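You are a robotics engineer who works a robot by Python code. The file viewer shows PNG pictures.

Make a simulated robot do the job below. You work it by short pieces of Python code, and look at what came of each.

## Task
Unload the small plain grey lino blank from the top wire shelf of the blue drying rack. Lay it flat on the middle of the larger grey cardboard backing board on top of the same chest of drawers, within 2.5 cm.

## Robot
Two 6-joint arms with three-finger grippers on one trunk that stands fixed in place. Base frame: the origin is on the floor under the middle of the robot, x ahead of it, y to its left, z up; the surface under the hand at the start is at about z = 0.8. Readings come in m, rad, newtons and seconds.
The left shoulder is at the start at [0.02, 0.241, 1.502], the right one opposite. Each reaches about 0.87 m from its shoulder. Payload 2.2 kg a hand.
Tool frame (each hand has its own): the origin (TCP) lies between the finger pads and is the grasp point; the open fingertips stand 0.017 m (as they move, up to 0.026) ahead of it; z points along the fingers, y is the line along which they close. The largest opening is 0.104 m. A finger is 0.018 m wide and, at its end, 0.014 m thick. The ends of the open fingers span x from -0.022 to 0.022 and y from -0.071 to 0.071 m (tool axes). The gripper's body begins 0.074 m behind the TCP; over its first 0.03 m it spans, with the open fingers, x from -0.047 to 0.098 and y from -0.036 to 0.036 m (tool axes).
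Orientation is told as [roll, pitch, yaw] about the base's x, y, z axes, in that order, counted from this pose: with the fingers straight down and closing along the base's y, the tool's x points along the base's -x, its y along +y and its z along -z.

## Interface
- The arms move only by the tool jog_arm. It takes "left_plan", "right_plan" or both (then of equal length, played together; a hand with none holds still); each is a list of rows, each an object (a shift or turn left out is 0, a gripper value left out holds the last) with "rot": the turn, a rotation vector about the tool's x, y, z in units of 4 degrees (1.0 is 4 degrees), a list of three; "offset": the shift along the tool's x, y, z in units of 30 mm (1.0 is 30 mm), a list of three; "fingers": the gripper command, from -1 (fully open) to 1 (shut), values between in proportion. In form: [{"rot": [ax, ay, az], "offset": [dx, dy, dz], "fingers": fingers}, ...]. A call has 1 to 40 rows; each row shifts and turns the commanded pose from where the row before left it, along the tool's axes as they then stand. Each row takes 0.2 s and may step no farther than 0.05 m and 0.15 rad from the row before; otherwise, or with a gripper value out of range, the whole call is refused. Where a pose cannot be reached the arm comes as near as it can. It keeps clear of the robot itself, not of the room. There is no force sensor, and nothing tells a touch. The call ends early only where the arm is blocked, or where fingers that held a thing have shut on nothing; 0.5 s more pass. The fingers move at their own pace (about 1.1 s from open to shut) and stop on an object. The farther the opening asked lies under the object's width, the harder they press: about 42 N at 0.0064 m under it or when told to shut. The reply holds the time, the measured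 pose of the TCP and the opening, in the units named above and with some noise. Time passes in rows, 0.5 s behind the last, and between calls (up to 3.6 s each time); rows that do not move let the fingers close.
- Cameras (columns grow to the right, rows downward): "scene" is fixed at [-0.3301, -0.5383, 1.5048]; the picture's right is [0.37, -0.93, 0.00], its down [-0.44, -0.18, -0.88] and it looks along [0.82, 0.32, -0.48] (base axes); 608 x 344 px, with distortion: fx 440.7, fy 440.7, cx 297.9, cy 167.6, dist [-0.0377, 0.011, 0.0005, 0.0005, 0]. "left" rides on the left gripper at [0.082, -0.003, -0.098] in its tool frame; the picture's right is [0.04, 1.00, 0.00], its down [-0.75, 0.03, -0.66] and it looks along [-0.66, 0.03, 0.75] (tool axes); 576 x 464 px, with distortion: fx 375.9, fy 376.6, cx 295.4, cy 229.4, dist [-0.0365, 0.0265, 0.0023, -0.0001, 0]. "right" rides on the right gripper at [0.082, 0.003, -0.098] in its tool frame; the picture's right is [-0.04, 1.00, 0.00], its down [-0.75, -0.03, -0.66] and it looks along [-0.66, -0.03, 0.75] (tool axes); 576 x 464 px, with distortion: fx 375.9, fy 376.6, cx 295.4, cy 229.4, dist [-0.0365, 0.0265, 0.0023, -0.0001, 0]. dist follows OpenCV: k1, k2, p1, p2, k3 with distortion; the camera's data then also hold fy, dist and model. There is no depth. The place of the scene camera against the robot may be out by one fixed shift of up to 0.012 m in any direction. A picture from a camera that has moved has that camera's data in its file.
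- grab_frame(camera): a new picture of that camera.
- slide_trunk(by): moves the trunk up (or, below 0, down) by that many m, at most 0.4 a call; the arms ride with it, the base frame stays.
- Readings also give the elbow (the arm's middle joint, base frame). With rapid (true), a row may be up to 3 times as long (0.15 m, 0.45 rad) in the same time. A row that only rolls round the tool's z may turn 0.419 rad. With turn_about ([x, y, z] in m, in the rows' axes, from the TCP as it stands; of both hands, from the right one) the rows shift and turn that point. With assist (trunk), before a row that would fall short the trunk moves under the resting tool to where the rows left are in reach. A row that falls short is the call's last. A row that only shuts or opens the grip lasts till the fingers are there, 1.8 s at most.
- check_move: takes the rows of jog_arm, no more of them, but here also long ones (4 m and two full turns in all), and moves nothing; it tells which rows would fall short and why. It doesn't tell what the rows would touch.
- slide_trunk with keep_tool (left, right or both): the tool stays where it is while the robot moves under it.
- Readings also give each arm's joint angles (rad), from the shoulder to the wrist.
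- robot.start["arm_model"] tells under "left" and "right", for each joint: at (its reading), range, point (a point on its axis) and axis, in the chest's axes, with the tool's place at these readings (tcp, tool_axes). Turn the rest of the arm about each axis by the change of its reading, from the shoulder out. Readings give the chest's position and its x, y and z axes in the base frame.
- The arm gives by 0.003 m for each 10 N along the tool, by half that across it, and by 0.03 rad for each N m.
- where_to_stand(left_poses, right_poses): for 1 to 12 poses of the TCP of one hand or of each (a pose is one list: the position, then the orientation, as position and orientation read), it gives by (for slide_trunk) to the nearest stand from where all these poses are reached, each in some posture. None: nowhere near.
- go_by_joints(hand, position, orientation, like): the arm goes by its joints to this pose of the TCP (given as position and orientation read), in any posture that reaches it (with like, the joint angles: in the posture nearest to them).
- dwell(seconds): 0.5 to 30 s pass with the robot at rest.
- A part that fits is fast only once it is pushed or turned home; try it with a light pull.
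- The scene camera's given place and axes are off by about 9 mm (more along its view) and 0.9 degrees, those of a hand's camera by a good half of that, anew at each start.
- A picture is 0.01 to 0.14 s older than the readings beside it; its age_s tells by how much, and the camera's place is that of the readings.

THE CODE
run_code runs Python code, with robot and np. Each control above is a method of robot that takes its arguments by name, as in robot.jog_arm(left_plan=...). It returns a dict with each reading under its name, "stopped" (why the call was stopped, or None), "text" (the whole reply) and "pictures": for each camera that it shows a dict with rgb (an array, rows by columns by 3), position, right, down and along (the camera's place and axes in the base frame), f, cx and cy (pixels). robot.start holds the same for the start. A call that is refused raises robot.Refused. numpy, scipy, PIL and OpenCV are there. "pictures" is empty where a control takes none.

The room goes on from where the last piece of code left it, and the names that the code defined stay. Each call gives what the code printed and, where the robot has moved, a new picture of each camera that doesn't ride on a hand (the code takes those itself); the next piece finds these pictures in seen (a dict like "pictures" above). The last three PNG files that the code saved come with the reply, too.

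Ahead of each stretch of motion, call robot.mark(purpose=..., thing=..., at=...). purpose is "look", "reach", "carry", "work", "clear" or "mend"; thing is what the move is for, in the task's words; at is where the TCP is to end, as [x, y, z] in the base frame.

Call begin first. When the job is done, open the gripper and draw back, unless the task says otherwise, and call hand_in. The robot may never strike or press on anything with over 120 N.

Request:
begin()

```text
The code runs in /workdir/runs/start0.
time_s: 0.0
left_position: [0.3874, 0.2407, 1.0206]
left_orientation: [0.0, 0.0, 0.001]
left_width: 0.104
left_joint angles: [0.077, 0.0, 0.0, 1.817, 0.0, -1.894, 0.0]
left_elbow: [0.0764, 0.2404, 1.1627]
right_position: [0.3588, -0.5174, 1.2306]
right_orientation: [-0.001, 0.0, 0.001]
right_width: 0.1038
right_joint angles: [-0.209, 1.616, 0.0, 1.878, 1.55, -1.356, 0.314]
right_elbow: [0.0509, -0.5825, 1.5132]
trunk travel left (down, up): [-0.693, 0.048]
chest position: [0.0011, 0.0003, 1.5019]
chest axes: [[1.0, 0.0, -0.0008], [0.0, 1.0, 0.0002], [0.0008, -0.0002, 1.0]]
at 0 s; pictures: scene
```

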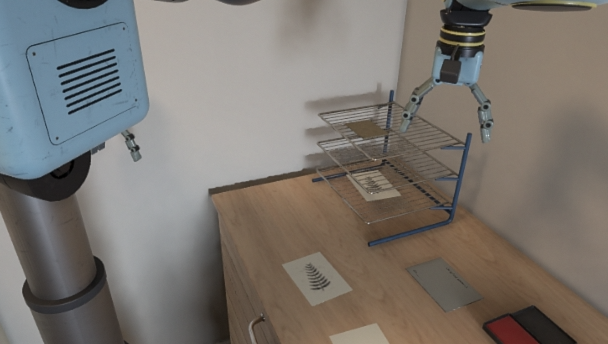

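```python
from PIL import Image
import cv2
print(robot.start.keys())
print(robot.start['text'])
print(robot.start['arm_model'])
P={}
for c in ['scene','left','right']:
    r=robot.grab_frame(camera=c)
    p=r['pictures'][c]; P[c]=p
    print(c,{k:v for k,v in p.items() if k!='rgb'})
    im=Image.fromarray(p['rgb'])
    im.resize((im.width*2,im.height*2),Image.LANCZOS).save(c+'.png')
```

```text
dict_keys(['stopped', 'text', 'time_s', 'left_position', 'left_orientation', 'left_width', 'left_joint angles', 'left_elbow', 'right_position', 'right_orientation', 'right_width', 'right_joint angles', 'right_elbow', 'trunk travel left (down, up)', 'chest position', 'chest axes', 'pictures', 'arm_model'])
time_s: 0.0
left_position: [0.3874, 0.2407, 1.0206]
left_orientation: [0.0, 0.0, 0.001]
left_width: 0.104
left_joint angles: [0.077, 0.0, 0.0, 1.817, 0.0, -1.894, 0.0]
left_elbow: [0.0764, 0.2404, 1.1627]
right_position: [0.3588, -0.5174, 1.2306]
right_orientation: [-0.001, 0.0, 0.001]
right_width: 0.1038
right_joint angles: [-0.209, 1.616, 0.0, 1.878, 1.55, -1.356, 0.314]
right_elbow: [0.0509, -0.5825, 1.5132]
trunk travel left (down, up): [-0.693, 0.048]
chest position: [0.0011, 0.0003, 1.5019]
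chest axes: [[1.0, 0.0, -0.0008], [0.0, 1.0, 0.0002], [0.0008, -0.0002, 1.0]]
{'left': {'at': [0.07732, 0.0, 0.0, 1.81759, 0.0, -1.89438, 0.0], 'range': [[-1.15192, 2.96706], [-0.40143, 2.56563], [0.0, 0.0], [0.03491, 2.51327], [-2.86234, 2.86234], [-2.00713, 2.00713], [-3.00197, 3.00197]], 'point': [[0.0196, 0.1704, 0.0002], [0.0196, 0.2414, 0.0002], [0.0276, 0.2414, -0.1024], [0.0765, 0.2414, -0.3396], [0.1823, 0.2414, -0.3361], [0.3865, 0.2414, -0.2675], [0.3866, 0.2414, -0.3225]], 'axis': [[0.0, -1.0, 0.0002], [0.997, 0.0, 0.0775], [0.0, 0.0, 0.0], [0.0, -1.0, 0.0002], [-0.9478, 0.0, -0.3187], [0.0, -1.0, 0.0001], [-0.0009, 0.0001, 1.0]], 'slides': [False, False, False, False, False, False, False], 'tcp': [0.3867, 0.2414, -0.4796], 'tool_axes': [[-1.0, 0.0, -0.0009], [0.0, 1.0, -0.0001], [0.0009, -0.0001, -1.0]]}, 'right': {'at': [-0.20944, 1.61635, 0.0, 1.8778, 1.54985, -1.35682, 0.31398], 'range': [[-1.15192, 2.96706], [-0.40143, 2.56563], [0.0, 0.0], [0.03491, 2.51327], [-2.86234, 2.86234], [-2.00713, 2.00713], [-3.00197, 3.00197]], 'point': [[0.0196, -0.17, 0.0003], [0.0196, -0.241, 0.0003], [0.0206, -0.3438, 0.0049], [0.0526, -0.5838, 0.0093], [0.1561, -0.5822, -0.0127], [0.3564, -0.5171, -0.0583], [0.3564, -0.5171, -0.1133]], 'axis': [[0.0, -1.0, 0.0002], [-0.9782, 0.0, 0.2077], [0.0, 0.0, 0.0], [0.2075, 0.0457, 0.9772], [0.9296, 0.3019, -0.2115], [0.309, -0.9511, 0.0003], [0.0009, -0.0001, -1.0]], 'slides': [False, False, False, False, False, False, False], 'tcp': [0.3566, -0.5171, -0.2705], 'tool_axes': [[-1.0, -0.0002, -0.0009], [-0.0002, 1.0, -0.0001], [0.0009, -0.0001, -1.0]]}}
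scene {'position': array([-0.3301, -0.5383,  1.5048]), 'right': array([ 0.3684, -0.9297,  0.    ]), 'down': array([-0.444 , -0.1759, -0.8786]), 'along': array([ 0.8168,  0.3236, -0.4775]), 'f': 440.7, 'cx': 297.9, 'cy': 167.6, 'fy': 440.7, 'dist': array([-0.0377,  0.011 ,  0.0005,  0.0005,  0.    ]), 'model': 'radial', 'age_s': 0.091}
left {'position': array([0.3049, 0.2379, 1.1183]), 'right': array([-0.0386,  0.9993,  0.0011]), 'down': array([0.7537, 0.0284, 0.6567]), 'along': array([ 0.6561,  0.0262, -0.7542]), 'f': 375.9, 'cx': 295.4, 'cy': 229.4, 'fy': 376.6, 'dist': array([-0.0365,  0.0265,  0.0023, -0.0001,  0.    ]), 'model': 'radial', 'age_s': 0.089}
right {'position': array([ 0.2747, -0.5142,  1.3283]), 'right': array([ 4.020e-02,  9.992e-01, -3.000e-04]), 'down': array([ 0.7546, -0.0302,  0.6556]), 'along': array([ 0.655 , -0.0266, -0.7552]), 'f': 375.9, 'cx': 295.4, 'cy': 229.4, 'fy': 376.6, 'dist': array([-0.0365,  0.0265,  0.0023, -0.0001,  0.    ]), 'model': 'radial', 'age_s': 0.121}
at 0 s; pictures: scene.png, left.png, right.png
```

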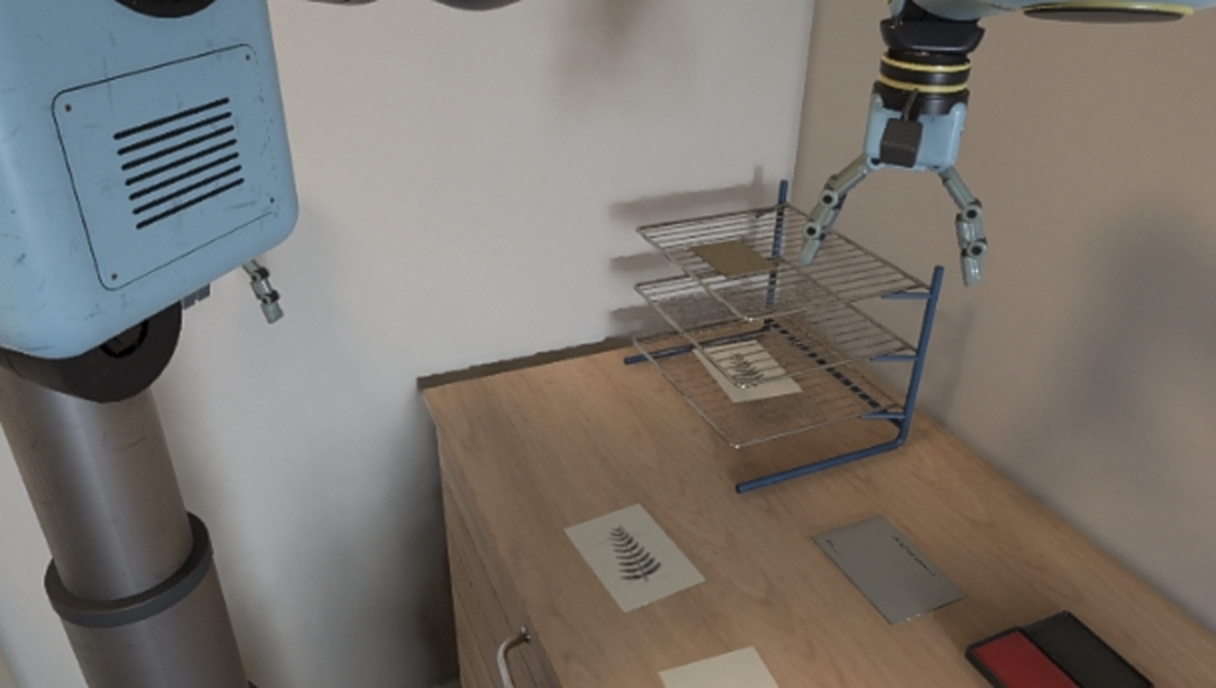

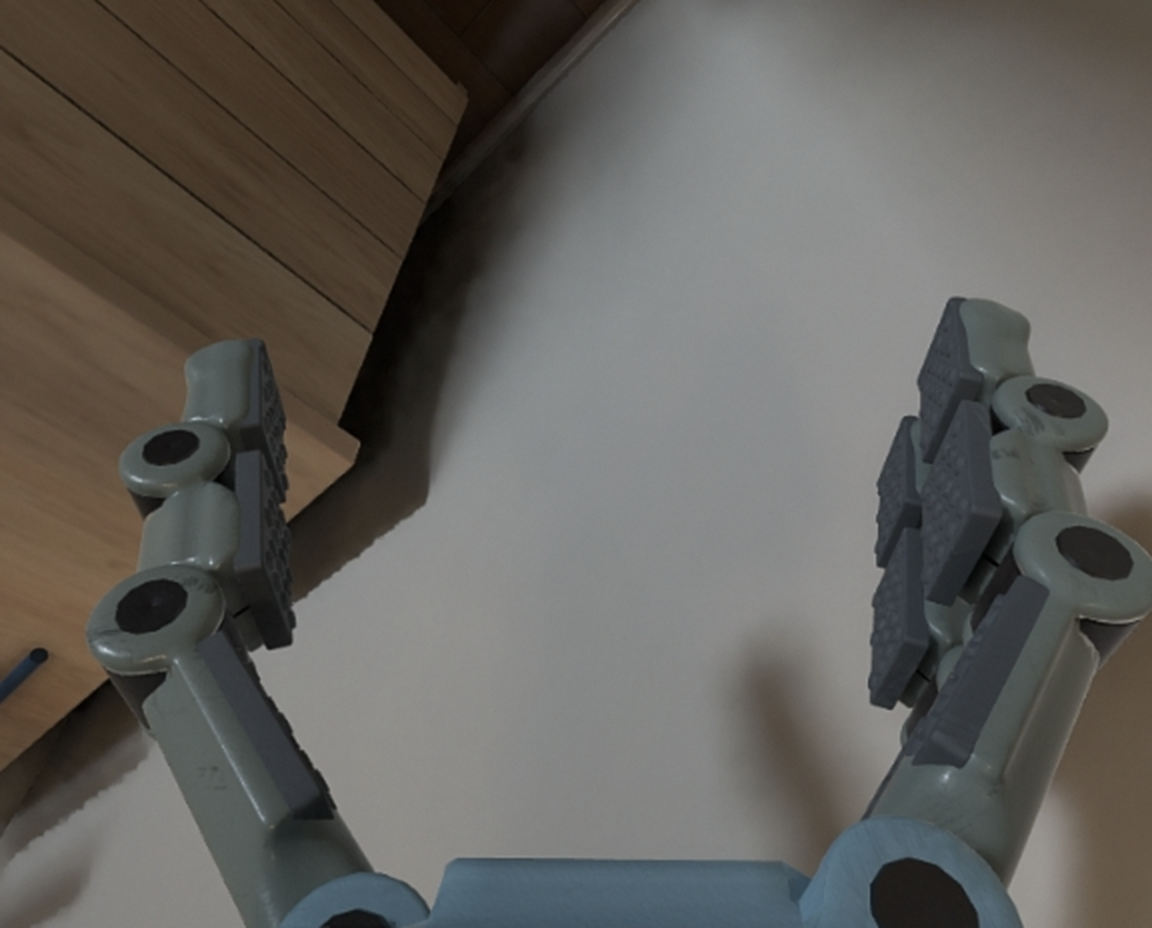

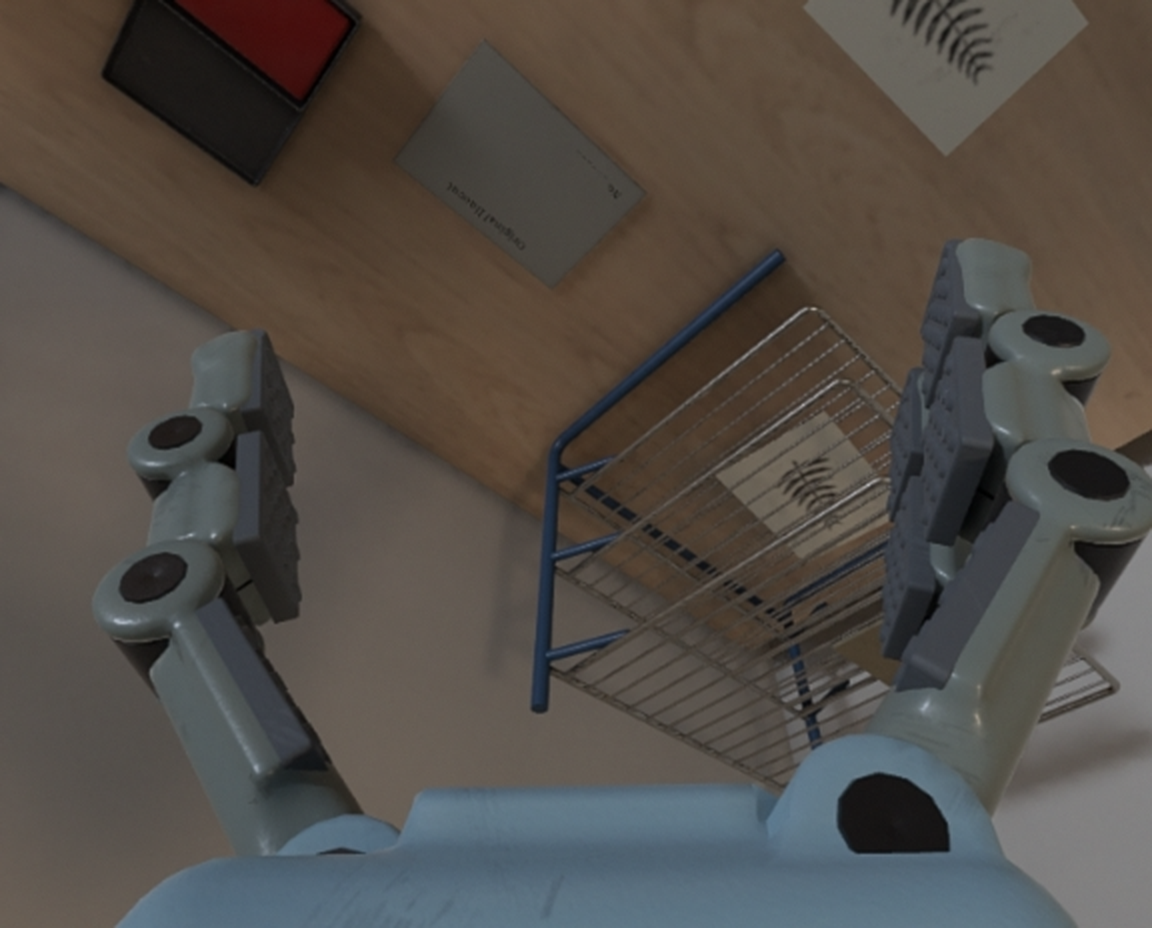

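```python
def avg(c,n=8):
    A=[];
    for i in range(n):
        p=robot.grab_frame(camera=c)['pictures'][c]; A.append(p['rgb'].astype(float))
    p=dict(p); p['rgb']=np.mean(A,0); return p
def crop(p,x0,y0,x1,y1,s,name,gain=1.0,grid=10):
    from PIL import ImageDraw
    a=np.clip(p['rgb'][y0:y1,x0:x1]*gain,0,255).astype(np.uint8)
    im=Image.fromarray(a).resize(((x1-x0)*s,(y1-y0)*s),Image.BICUBIC)
    d=ImageDraw.Draw(im)
    for x in range((x0//grid+1)*grid,x1,grid):
        X=(x-x0+.5)*s; d.line([X,0,X,6],fill=(255,255,0)); d.text((X-8,7),str(x),fill=(255,255,0))
    for y in range((y0//grid+1)*grid,y1,grid):
        Y=(y-y0+.5)*s; d.line([0,Y,6,Y],fill=(255,255,0)); d.text((8,Y-5),str(y),fill=(255,255,0))
    im.save(name); return im
def K(p): return np.array([[p['f'],0,p['cx']],[0,p['fy'],p['cy']],[0,0,1]])
def Rc(p): return np.array([p['right'],p['down'],p['along']]).T
def ray(p,u,v):
    q=cv2.undistortPoints(np.array([[[u,v]]],float),K(p),np.array(p['dist']))[0,0]
    d=Rc(p)@np.array([q[0],q[1],1]); return np.array(p['position']),d/np.linalg.norm(d)
def onz(p,u,v,z):
    o,d=ray(p,u,v); return o+d*(z-o[2])/d[2]
def proj(p,X):
    X=np.atleast_2d(X); q=(X-p['position'])@Rc(p)
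    return cv2.projectPoints(q,np.zeros(3),np.zeros(3),K(p),np.array(p['dist']))[0][:,0]
def tri(*obs):
    A=np.zeros((3,3));b=np.zeros(3);rs=[]
    for p,u,v in obs:
        o,d=ray(p,u,v);M=np.eye(3)-np.outer(d,d);A+=M;b+=M@o;rs.append((o,M))
    X=np.linalg.solve(A,b); return X,[round(float(np.linalg.norm(M@(X-o))),4) for o,M in rs]
S0=avg('scene');R0=avg('right');L0=avg('left')
print(robot.grab_frame(camera='scene')['text'])
crop(S0,305,80,485,255,6,'a.png',1.3)
crop(S0,330,105,410,155,14,'b.png',1.4,5)
crop(R0,250,110,576,410,4,'c.png',1.8,20)
```

```text
taken
at 0 s; pictures: a.png, b.png, c.png
```

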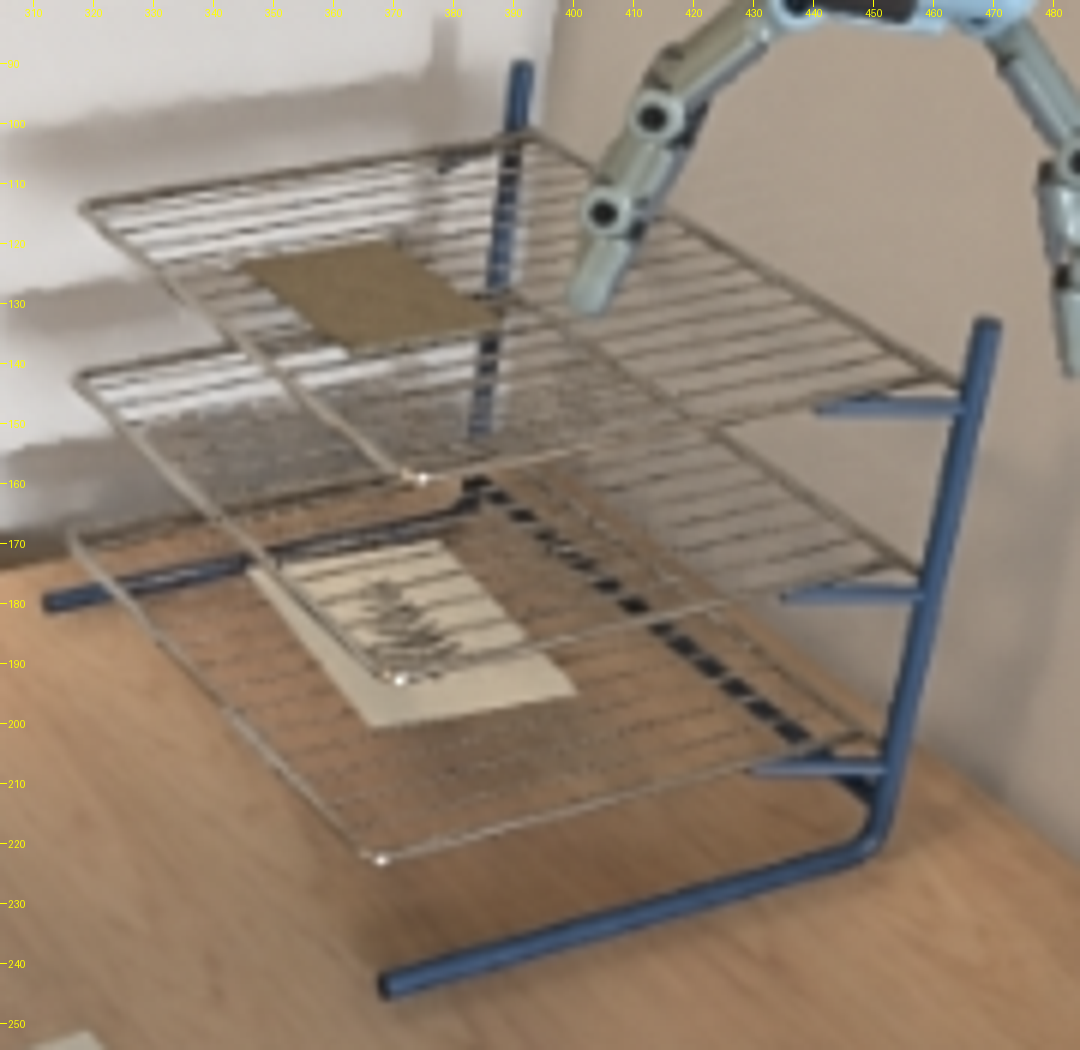

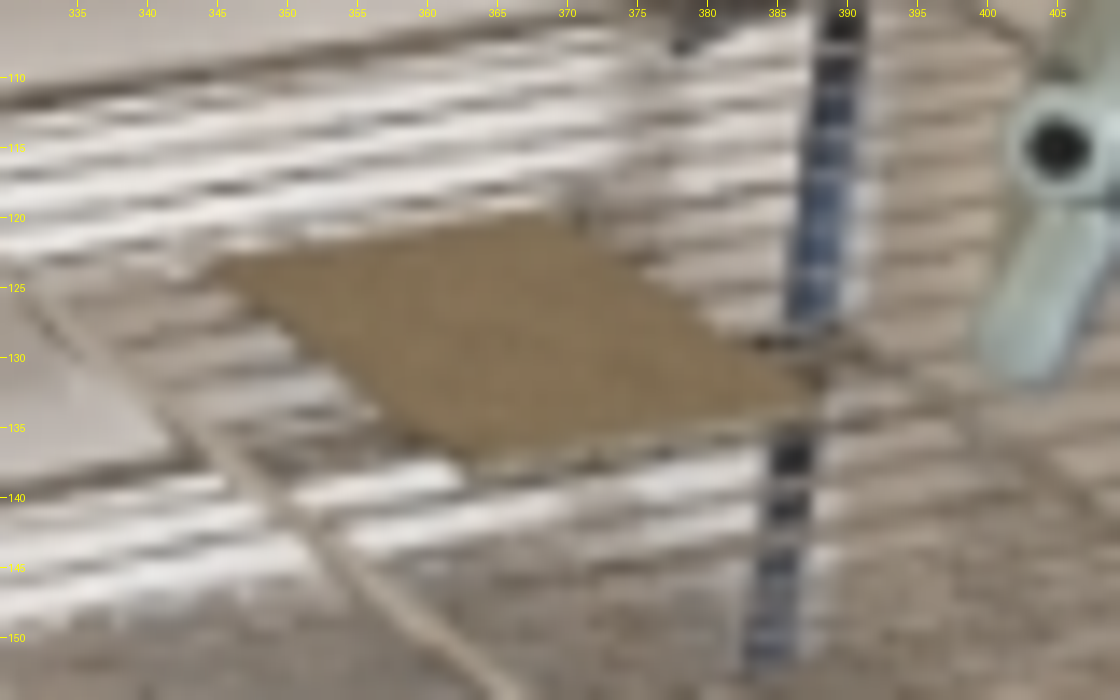

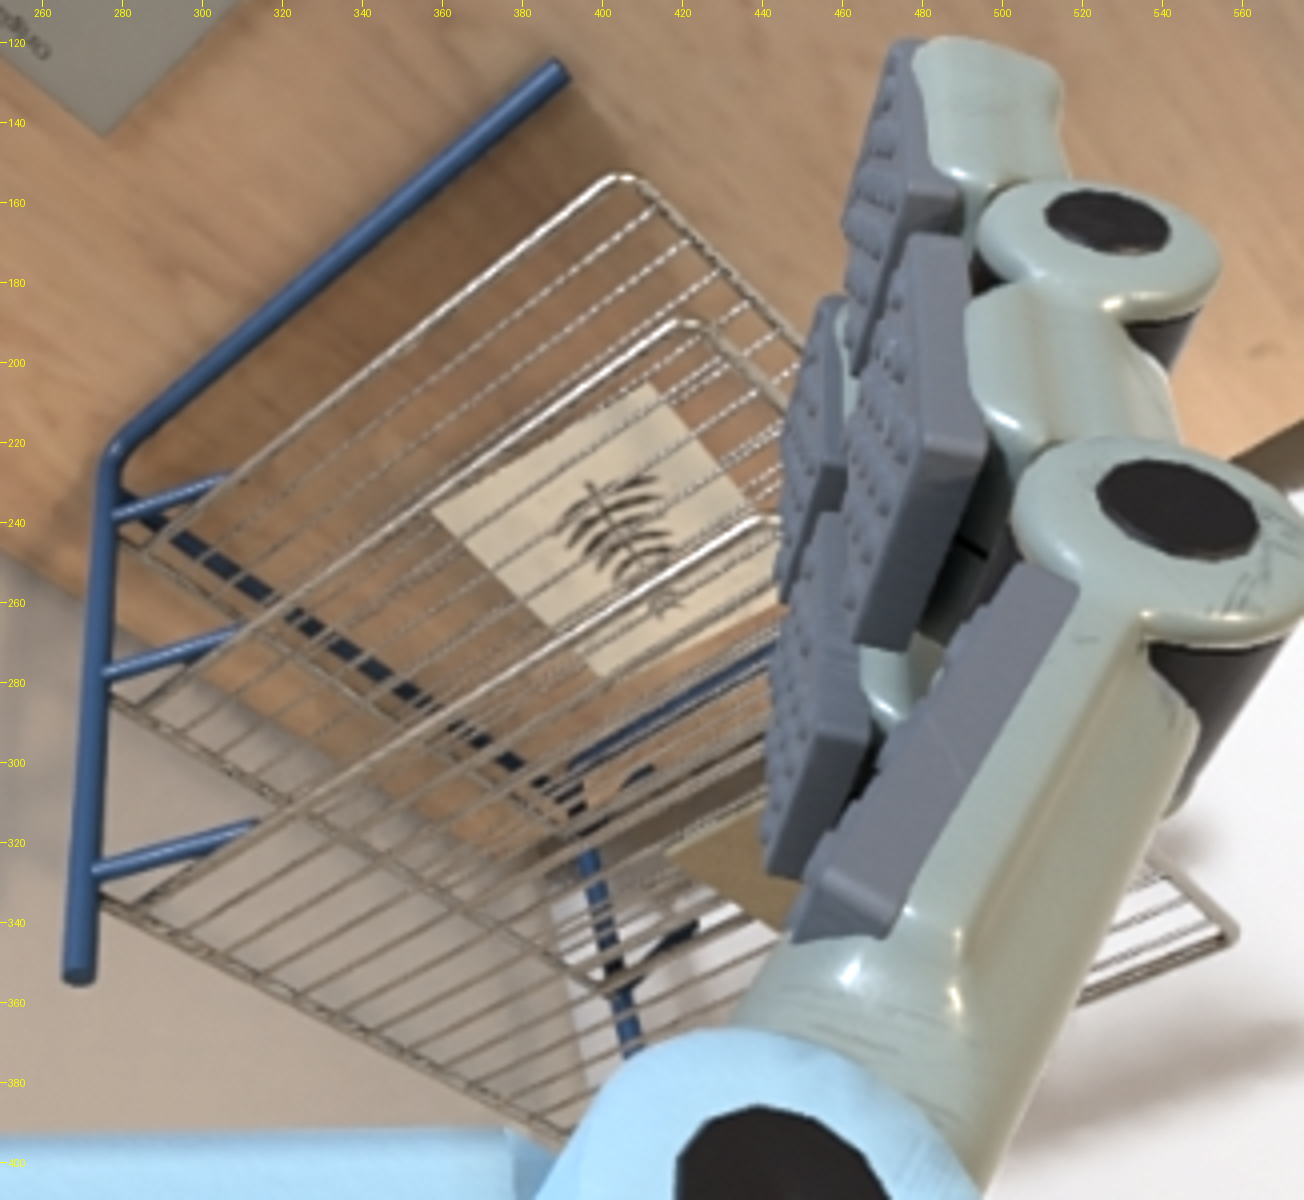

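```python
np.set_printoptions(precision=4,suppress=True)
pairs={'foot tip':((368.5,243.7),(389.5,126.5)),
'post top':((469,133.5),(269.3,353)),
'top front near':((373.5,159.5),(441.5,238)),
'mid front near':((369.5,193),(421,189)),
'low front near':((366.5,223),(405,152.5)),
'top front far':((318,113.5),(559,343.5)),
'blank back near':((388.5,133),(417,323.5)),
'print back near':((400.5,194.5),(357,237)),
'print front near':((366,200.5),(411.5,205)),
'print back far':((377.5,169.5),(400.5,279)),
'board1':((405.5,268.5),(323.5,96.5)),
'board2':((440.5,257),(276,143.5)),
'board3':((482.5,297.5),(197.5,79.5)),
'board4':((445.5,311.5),(242,19)),
'pr1':((319.5,251.5),(473,77.5)),
'pr2':((282,264),(543.5,11)),
'pr3':((352.5,289.5),(402,4)),
}
for k,(a,b) in pairs.items():
    print(k,*tri((S0,*a),(R0,*b)))
crop(S0,395,245,495,325,10,'a.png',1.4,10)
crop(R0,185,5,335,155,7,'b.png',1.8,10)
```

```text
foot tip [ 0.5146 -0.389   0.8387] [0.003, 0.003]
post top [ 0.6679 -0.5622  1.0936] [0.0019, 0.0019]
top front near [ 0.5271 -0.379   1.0582] [0.0025, 0.0025]
mid front near [ 0.5301 -0.3764  0.97  ] [0.0023, 0.0023]
low front near [ 0.5294 -0.3762  0.8863] [0.0025, 0.0025]
top front far [ 0.7261 -0.1802  1.0597] [0.0058, 0.0058]
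blank back near [ 0.647  -0.3863  1.0732] [0.0023, 0.0023]
print back near [ 0.6659 -0.4321  0.8999] [0.0031, 0.0031]
print front near [ 0.6123 -0.355   0.8943] [0.0039, 0.0039]
print back far [ 0.7589 -0.3518  0.9079] [0.0052, 0.0052]
board1 [ 0.4722 -0.4836  0.8278] [0.0005, 0.0005]
board2 [ 0.5386 -0.5533  0.8308] [0.0002, 0.0002]
board3 [ 0.4428 -0.6503  0.8258] [0.0005, 0.0005]
board4 [ 0.3734 -0.5814  0.8269] [0.0009, 0.0009]
pr1 [ 0.4532 -0.2855  0.83  ] [0.0028, 0.0028]
pr2 [ 0.3785 -0.2217  0.8302] [0.0039, 0.0039]
pr3 [ 0.3653 -0.3905  0.826 ] [0.0021, 0.0021]
at 0 s; pictures: a.png, b.png
```

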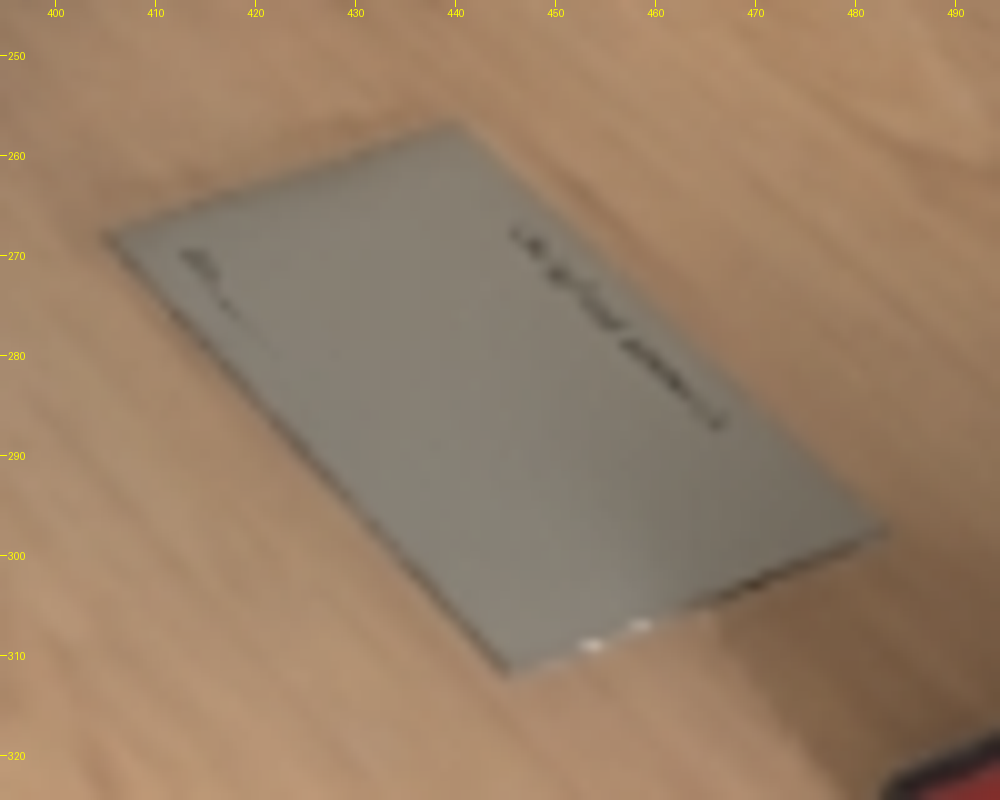

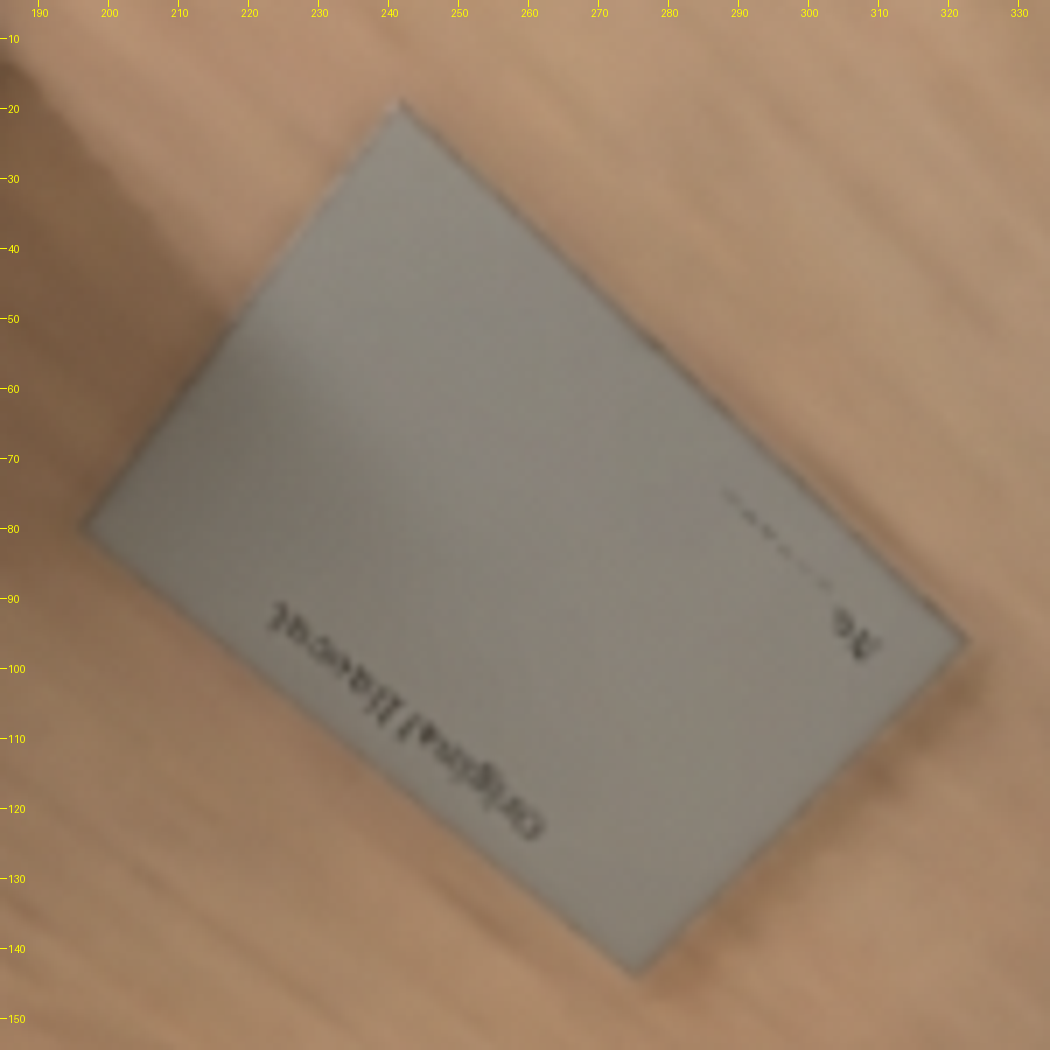

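```python
bl=[(344,123.3),(368.5,119.3),(388.5,133),(362,137.8)]
for z in (1.06,1.066,1.073):
    C=np.array([onz(S0,*b,z) for b in bl]);print(z,C,C.mean(0),np.linalg.norm(C-np.roll(C,-1,0),axis=1),[round(np.degrees(np.arctan2(*(C[(i+1)%4]-C[i])[[1,0]])),1) for i in range(4)])
for k,(a,b) in {'top back near':((459,142),(282,336.5)),'mid back near':((453,173.5),(284,286.5)),'low back near':((447,202),(285.5,247)),
 'strut tip':((440,147.5),(314,315)),'strut base':((464.5,147),(273,327.5))}.items(): print(k,*tri((S0,*a),(R0,*b)))
print(tri((S0,312,180),(L0,20,327.5)))
print(tri((S0,211,195),(L0,180,220.5)))
```

```text
1.06 [[ 0.6988 -0.2594  1.06  ]
 [ 0.7492 -0.3121  1.06  ]
 [ 0.6802 -0.3793  1.06  ]
 [ 0.6281 -0.3253  1.06  ]] [ 0.6891 -0.319   1.06  ] [0.0729 0.0963 0.075  0.0967] [np.float64(-46.3), np.float64(-135.8), np.float64(134.0), np.float64(43.0)]
1.066 [[ 0.6849 -0.2632  1.066 ]
 [ 0.7346 -0.3152  1.066 ]
 [ 0.6666 -0.3814  1.066 ]
 [ 0.6151 -0.3282  1.066 ]] [ 0.6753 -0.322   1.066 ] [0.072  0.095  0.074  0.0954] [np.float64(-46.3), np.float64(-135.8), np.float64(134.0), np.float64(43.0)]
1.073 [[ 0.6687 -0.2675  1.073 ]
 [ 0.7176 -0.3187  1.073 ]
 [ 0.6507 -0.3839  1.073 ]
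 [ 0.6001 -0.3315  1.073 ]] [ 0.6593 -0.3254  1.073 ] [0.0708 0.0935 0.0728 0.0938] [np.float64(-46.3), np.float64(-135.8), np.float64(134.0), np.float64(43.0)]
top back near [ 0.671  -0.5463  1.0687] [0.0003, 0.0003]
mid back near [ 0.687  -0.5467  0.9761] [0.0005, 0.0005]
low back near [ 0.6916 -0.546   0.8897] [0.0011, 0.0011]
strut tip [ 0.6392 -0.5071  1.0617] [0.0001, 0.0001]
strut base [ 0.6653 -0.5587  1.0602] [0.0013, 0.0013]
(array([ 0.7834, -0.1425,  0.8109]), [0.0074, 0.0074])
(array([0.5933, 0.1132, 0.8   ]), [0.0158, 0.0158])
at 0 s; pictures: none, as the robot has not moved
```

```python
print(onz(S0,211,195,.826),onz(L0,180,220.5,.826),onz(S0,312,180,.832),onz(L0,20,327.5,.832), onz(S0,300,175,.826))
print('floor-wall',onz(L0,320,0,0.08),onz(L0,215,105,.08))
print('back edge',onz(R0,0,92,.826),onz(R0,265,253,.826),onz(S0,607,322,.826),onz(S0,470,215,.826))
yaw=np.radians(44)
for poses in ([[0.66,-0.325,1.085,0,0,yaw]],[[0.66,-0.325,1.16,0,0,yaw]],[[0.457,-0.567,0.85,0,0,yaw]],[[0.66,-0.325,1.085,0,0,yaw],[0.66,-0.325,1.16,0,0,yaw],[0.457,-0.567,0.85,0,0,yaw]]):
    print(robot.where_to_stand(right_poses=poses))
```

```text
[0.5836 0.0947 0.826 ] [0.5515 0.1308 0.826 ] [ 0.7632 -0.1513  0.832 ] [ 0.7381 -0.1091  0.832 ] [ 0.7884 -0.1022  0.826 ]
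floor-wall [0.4729 0.305  0.08  ] [0.7462 0.0262 0.08  ]
back edge [ 0.4469 -0.9224  0.826 ] [ 0.7664 -0.5911  0.826 ] [ 0.4609 -0.8844  0.826 ] [ 0.7531 -0.6099  0.826 ]
{'stopped': None, 'text': 'by: None', 'by': None, 'pictures': {}}
{'stopped': None, 'text': 'by: None', 'by': None, 'pictures': {}}
{'stopped': None, 'text': 'by: -0.4', 'by': -0.4, 'pictures': {}}
{'stopped': None, 'text': 'by: None', 'by': None, 'pictures': {}}
at 0 s; pictures: scene
```

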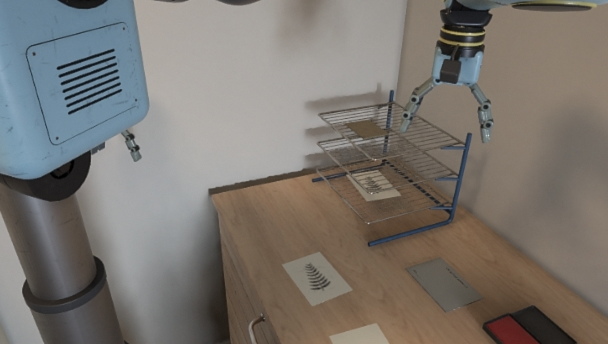

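```python
from scipy.spatial.transform import Rotation as Ro
Rdown=np.diag([-1.,1,-1])
def Rof(o): return Ro.from_euler('xyz',o).as_matrix()@Rdown
def oof(R): return Ro.from_matrix(R@Rdown).as_euler('xyz')
def Rt(yaw,tilt=0,roll=0): # tilt>0: fingers lean ahead (along yaw direction)
    return Ro.from_euler('xyz',np.radians([roll,-tilt,yaw])).as_matrix()@Rdown
print(Rt(44,10))
for x,y in ((0.56,-0.325),(0.6,-0.325),(0.62,-0.325),(0.64,-0.325),(0.65,-0.335),(0.66,-0.325),(0.675,-0.322)):
    print(x,y,[robot.where_to_stand(right_poses=[[x,y,1.085,*oof(Rt(44,t))]])['by'] for t in (0,3,6,10,15,20,30)])
print([robot.where_to_stand(right_poses=[[0.457,-0.567,0.85,*oof(Rt(44,t))]])['by'] for t in (0,3,6,10,15,20,30)])
def rows_to(p0,R0_,p1,R1,n=1):
    rv=Ro.from_matrix(R0_.T@R1).as_rotvec()/n; rows=[];R=R0_.copy()
    for i in range(n):
        rows.append({'offset':(R.T@(np.array(p1)-p0)/n/0.03).tolist(),'rot':(np.degrees(rv)/4).tolist()}); R=R@Ro.from_rotvec(rv).as_matrix()
    return rows
p0=np.array(robot.start['right_position']);Rr=Rof(robot.start['right_orientation'])
for p,R in (([0.66,-0.325,1.085],Rt(44)),([0.457,-0.567,0.85],Rt(44)),([0.58,-0.40,1.17],Rt(44))):
    print(robot.check_move(right_plan=rows_to(p0,Rr,p,R,1))['text'])
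```

```text
[[-0.7084 -0.6947  0.1249]
 [-0.6841  0.7193  0.1206]
 [-0.1736 -0.     -0.9848]]
0.56 -0.325 [0.0, 0.0, 0.0, -0.1, -0.1, -0.1, -0.1]
0.6 -0.325 [-0.1, -0.1, -0.1, -0.1, -0.1, -0.2, -0.2]
0.62 -0.325 [-0.1, -0.1, -0.1, -0.1, -0.1, -0.2, -0.2]
0.64 -0.325 [None, -0.1, -0.1, -0.2, -0.2, -0.2, -0.3]
0.65 -0.335 [None, -0.2, -0.2, -0.2, -0.2, -0.2, -0.3]
0.66 -0.325 [None, None, -0.2, -0.2, -0.2, -0.2, -0.3]
0.675 -0.322 [None, None, None, None, -0.2, -0.2, -0.3]
[-0.4, -0.4, -0.4, -0.4, -0.4, -0.4, -0.3]
right hand would fall short: row 1 (row 1: joint 2 at its end (1 is at the shoulder); short by 0.239 m and 0.471 rad; the last pose is in reach with the trunk moved by -0.05 m; with assist the robot looks for a place from which the rows are in reach)
right hand would fall short: row 1 (row 1: the arm is stretched; short by 0.045 m and 0.087 rad; the last pose is in reach with the trunk moved by -0.15 m; with assist the robot looks for a place from which the rows are in reach)
right hand would fall short: row 1 (row 1: joint 2 at its end (1 is at the shoulder); short by 0.112 m and 0.332 rad; another posture of the arm reaches the last pose; with assist the robot looks for a place from which the rows are in reach)
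at 0 s; pictures: scene
```

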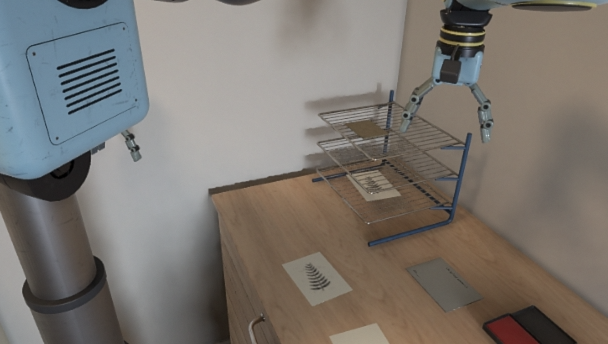

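```python
from scipy.optimize import least_squares
AM=robot.start['arm_model']
def fk(q,h='right',chest=np.array([0.0011,0.0003,1.5019]),pts=False):
    m=AM[h];R=np.eye(3);t=np.zeros(3);Ps=[]
    for i in range(7):
        a=np.array(m['axis'][i]);p=np.array(m['point'][i]);Ps.append(R@p+t+chest)
        if np.linalg.norm(a)<.5: continue
        Ri=Ro.from_rotvec(a/np.linalg.norm(a)*(q[i]-m['at'][i])).as_matrix()
        t=t+R@(p-Ri@p);R=R@Ri
    T=R@np.array(m['tcp'])+t+chest;RT=R@np.array(m['tool_axes']).T
    return (T,RT,np.array(Ps)) if pts else (T,RT)
idx=[0,1,3,4,5,6]
def ik(p,R,q0,cz=1.5019,h='right'):
    rg=np.array(AM[h]['range'])[idx];ch=np.array([0.0011,0.0003,cz])
    def f(x):
        q=np.zeros(7);q[idx]=x;T,RT=fk(q,h,ch);return np.r_[T-p,0.3*Ro.from_matrix(RT@R.T).as_rotvec()]
    s=least_squares(f,np.clip(np.array(q0)[idx],rg[:,0]+1e-4,rg[:,1]-1e-4),bounds=(rg[:,0],rg[:,1]))
    q=np.zeros(7);q[idx]=s.x;return q,np.linalg.norm(s.fun)
def allik(p,R,cz,h='right',n=25):
    rg=np.array(AM[h]['range']);out=[];rs=np.random.RandomState(0)
    for i in range(n):
        q,e=ik(np.array(p),R,rs.uniform(rg[:,0],rg[:,1]),cz,h)
        if e<1e-3 and not any(np.abs(q-o).max()<.05 for o in out): out.append(q)
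    return out
for nm,p,R in (('start',p0,Rr),('look',[0.58,-0.40,1.17],Rt(44)),('grasp',[0.66,-0.325,1.085],Rt(44)),('place',[0.457,-0.567,0.85],Rt(44))):
    for cz in (1.5,1.4,1.3):
        for q in allik(p,R,cz): print(nm,cz,q,fk(q,chest=np.array([0,0,cz]),pts=True)[2][3])
```

```text
start 1.5 [-0.243   1.6622  0.      1.874  -1.5585  1.3124 -2.8297] [ 0.0566 -0.5827  1.5234]
start 1.5 [-0.0917  1.4755  0.      1.8734  1.4519 -1.512   0.3009] [ 0.0469 -0.5826  1.465 ]
start 1.5 [-0.0949  1.4792  0.      1.874  -1.6873  1.508  -2.84  ] [ 0.0469 -0.5827  1.4662]
start 1.5 [-0.2461  1.6663  0.      1.8733  1.5863 -1.3081  0.3115] [ 0.0571 -0.5826  1.5247]
start 1.4 [ 0.1246  1.5707  0.      1.8784 -1.5337  1.6916 -2.8328] [ 0.0498 -0.5842  1.4041]
start 1.4 [ 0.1245  1.5709  0.      1.878   1.6082 -1.6913  0.3085] [ 0.0498 -0.5842  1.4041]
start 1.3 [ 0.061   1.9848  0.      1.7963 -1.1545  1.5408 -2.9363] [ 0.0415 -0.5552  1.44  ]
start 1.3 [ 0.0602  1.9855  0.      1.7955  1.9878 -1.5401  0.2047] [ 0.0416 -0.5551  1.4402]
look 1.5 [ 0.8092  0.3167  0.      1.1082  0.2323 -1.9339 -0.9169] [ 0.2766 -0.3479  1.2974]
grasp 1.4 [ 1.1549  0.1339  0.      0.5284  0.0546 -1.6866 -0.8841] [ 0.343  -0.2868  1.2908]
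grasp 1.3 [ 1.2504  0.138   0.      0.6513  0.0462 -1.9044 -0.8838] [ 0.3518 -0.2882  1.2222]
place 1.4 [ 0.5199  0.5688  0.      0.6971 -2.6389  1.327   1.9341] [ 0.1897 -0.4258  1.1645]
place 1.4 [ 0.5205  0.5689  0.      0.6961  0.5028 -1.3266 -1.208 ] [ 0.1898 -0.4259  1.1647]
place 1.3 [ 0.425   0.6879  0.      1.1008 -2.5239  1.62    2.0817] [ 0.1567 -0.4589  1.0714]
place 1.3 [ 0.4255  0.688   0.      1.1001  0.6178 -1.6198 -1.0603] [ 0.1568 -0.4589  1.0715]
at 0 s; pictures: none, as the robot has not moved
```

```python
q0=np.array(robot.start['right_joint angles'])
pl=np.array([0.62,-0.365,1.27])
q1,e=ik(pl,Rt(44),[1.15,0.13,0,0.6,0.05,-1.8,-0.88]);print(q1,e)
for s in np.linspace(0,1,9):
    T,R,Ps=fk(q0+(q1-q0)*s,pts=True);print(T,np.degrees(oof(R)),Ps[3])
```

```text
[ 1.0828  0.227   0.      0.9178  0.1182 -2.0071 -0.9188] 0.007252261670089805
[ 0.3579 -0.5166  1.2315] [ 0.0388 -0.1184  0.0155] [ 0.0537 -0.5835  1.5111]
[ 0.3914 -0.5613  1.2352] [-2.6923 -6.8403  1.9356] [ 0.049  -0.581   1.4569]
[ 0.4192 -0.5924  1.2301] [ -4.8465 -10.6656   3.6356] [ 0.0626 -0.5683  1.4043]
[ 0.4473 -0.6046  1.2177] [ -5.8209 -11.9811   5.7772] [ 0.0928 -0.5458  1.3593]
[ 0.4801 -0.5948  1.2037] [ -5.5269 -11.3638   9.1465] [ 0.1361 -0.514   1.3271]
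[ 0.5185 -0.5626  1.1957] [-4.2692 -9.4702 14.4618] [ 0.1876 -0.4741  1.3115]
[ 0.5595 -0.5105  1.2011] [-2.5737 -6.8658 22.1347] [ 0.2413 -0.4271  1.3144]
[ 0.5977 -0.4431  1.2245] [-1.0201 -3.8093 32.1368] [ 0.2908 -0.3745  1.3354]
[ 0.6265 -0.3664  1.2672] [-0.0429 -0.107  44.0003] [ 0.3303 -0.3179  1.3724]
at 0 s; pictures: none, as the robot has not moved
```

```python
pl=np.array([0.625,-0.36,1.235])
q1,e=ik(pl,Rt(44),[1.15,0.13,0,0.6,0.05,-1.8,-0.88]);print(q1,e)
print(min(fk(q0+(q1-q0)*s)[0][2] for s in np.linspace(0,1,21)))
assert e<1e-3
robot.mark(purpose='reach',thing='grey lino blank',at=pl.tolist())
r=robot.go_by_joints(hand='right',position=pl.tolist(),orientation=oof(Rt(44)).tolist(),like=q1.tolist())
print(r['text'])
R1=avg('right')
crop(R1,0,0,576,464,2,'a.png',1.5,20)
```

```text
[ 1.0292  0.2152  0.      0.9209  0.1195 -1.9581 -0.9077] 4.222232438594052e-10
1.177268859279455
time_s: 3.1
left_position: [0.3875, 0.2405, 1.0207]
left_orientation: [0.0, 0.0, 0.001]
left_width: 0.104
left_joint angles: [0.079, -0.002, 0.0, 1.817, -0.002, -1.895, 0.0]
left_elbow: [0.0764, 0.2404, 1.1627]
right_position: [0.6246, -0.3604, 1.2348]
right_orientation: [0.001, -0.003, 0.769]
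right_width: 0.1038
right_joint angles: [1.031, 0.216, 0.0, 0.922, 0.124, -1.96, -0.906]
right_elbow: [0.3218, -0.3151, 1.3527]
trunk travel left (down, up): [-0.693, 0.048]
chest position: [0.0012, 0.0002, 1.5019]
chest axes: [[1.0, 0.0, -0.0009], [0.0, 1.0, 0.0002], [0.0009, -0.0002, 1.0]]
at 3 s; pictures: scene, a.png
```

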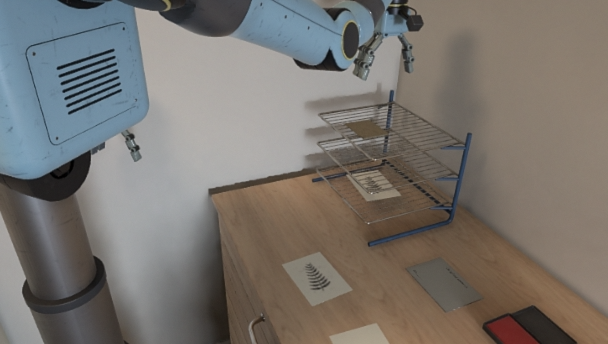

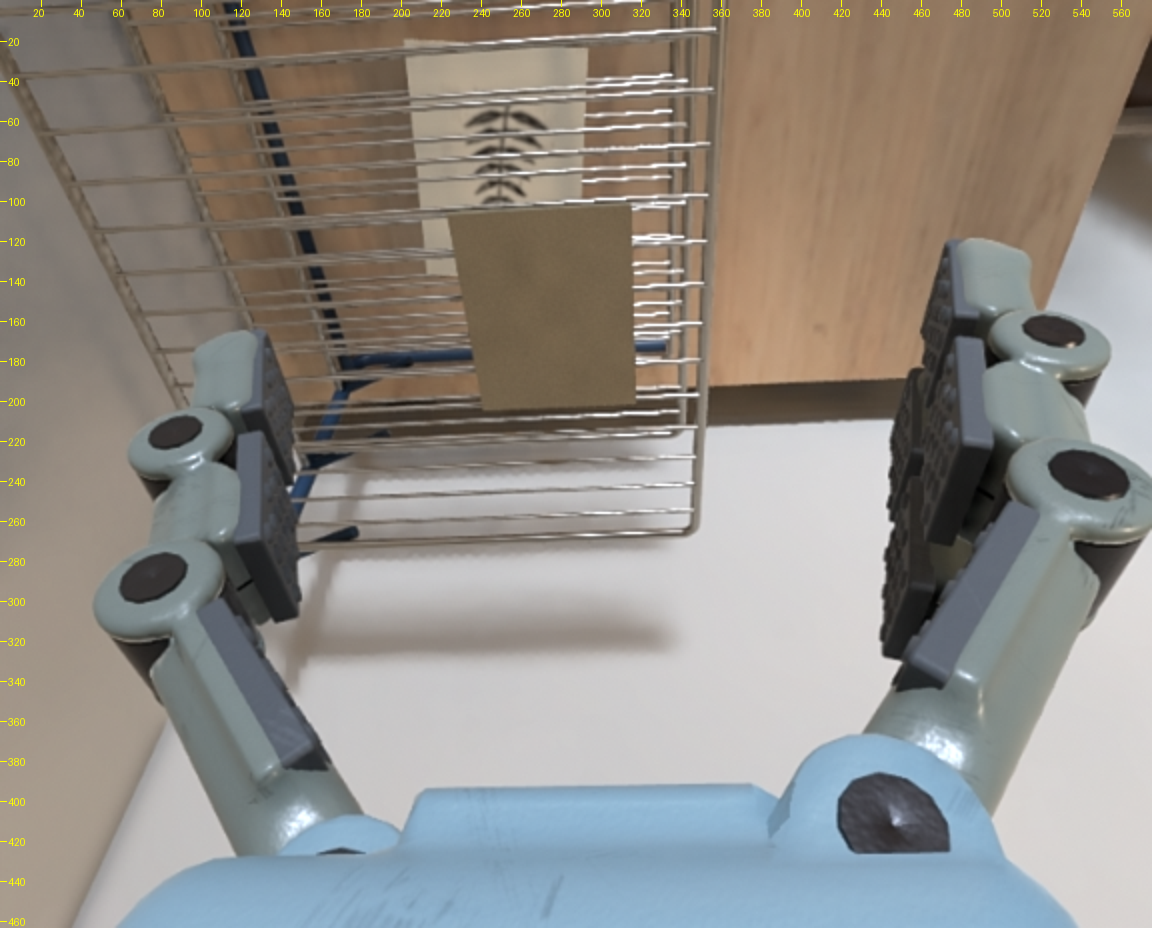

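```python
crop(R1,210,85,365,220,8,'a.png',1.8,10)
crop(R1,215,92,275,122,20,'b.png',2,5)
crop(R0,405,300,455,350,20,'c.png',2.2,5)
```

```text
at 3 s; pictures: a.png, b.png, c.png
```

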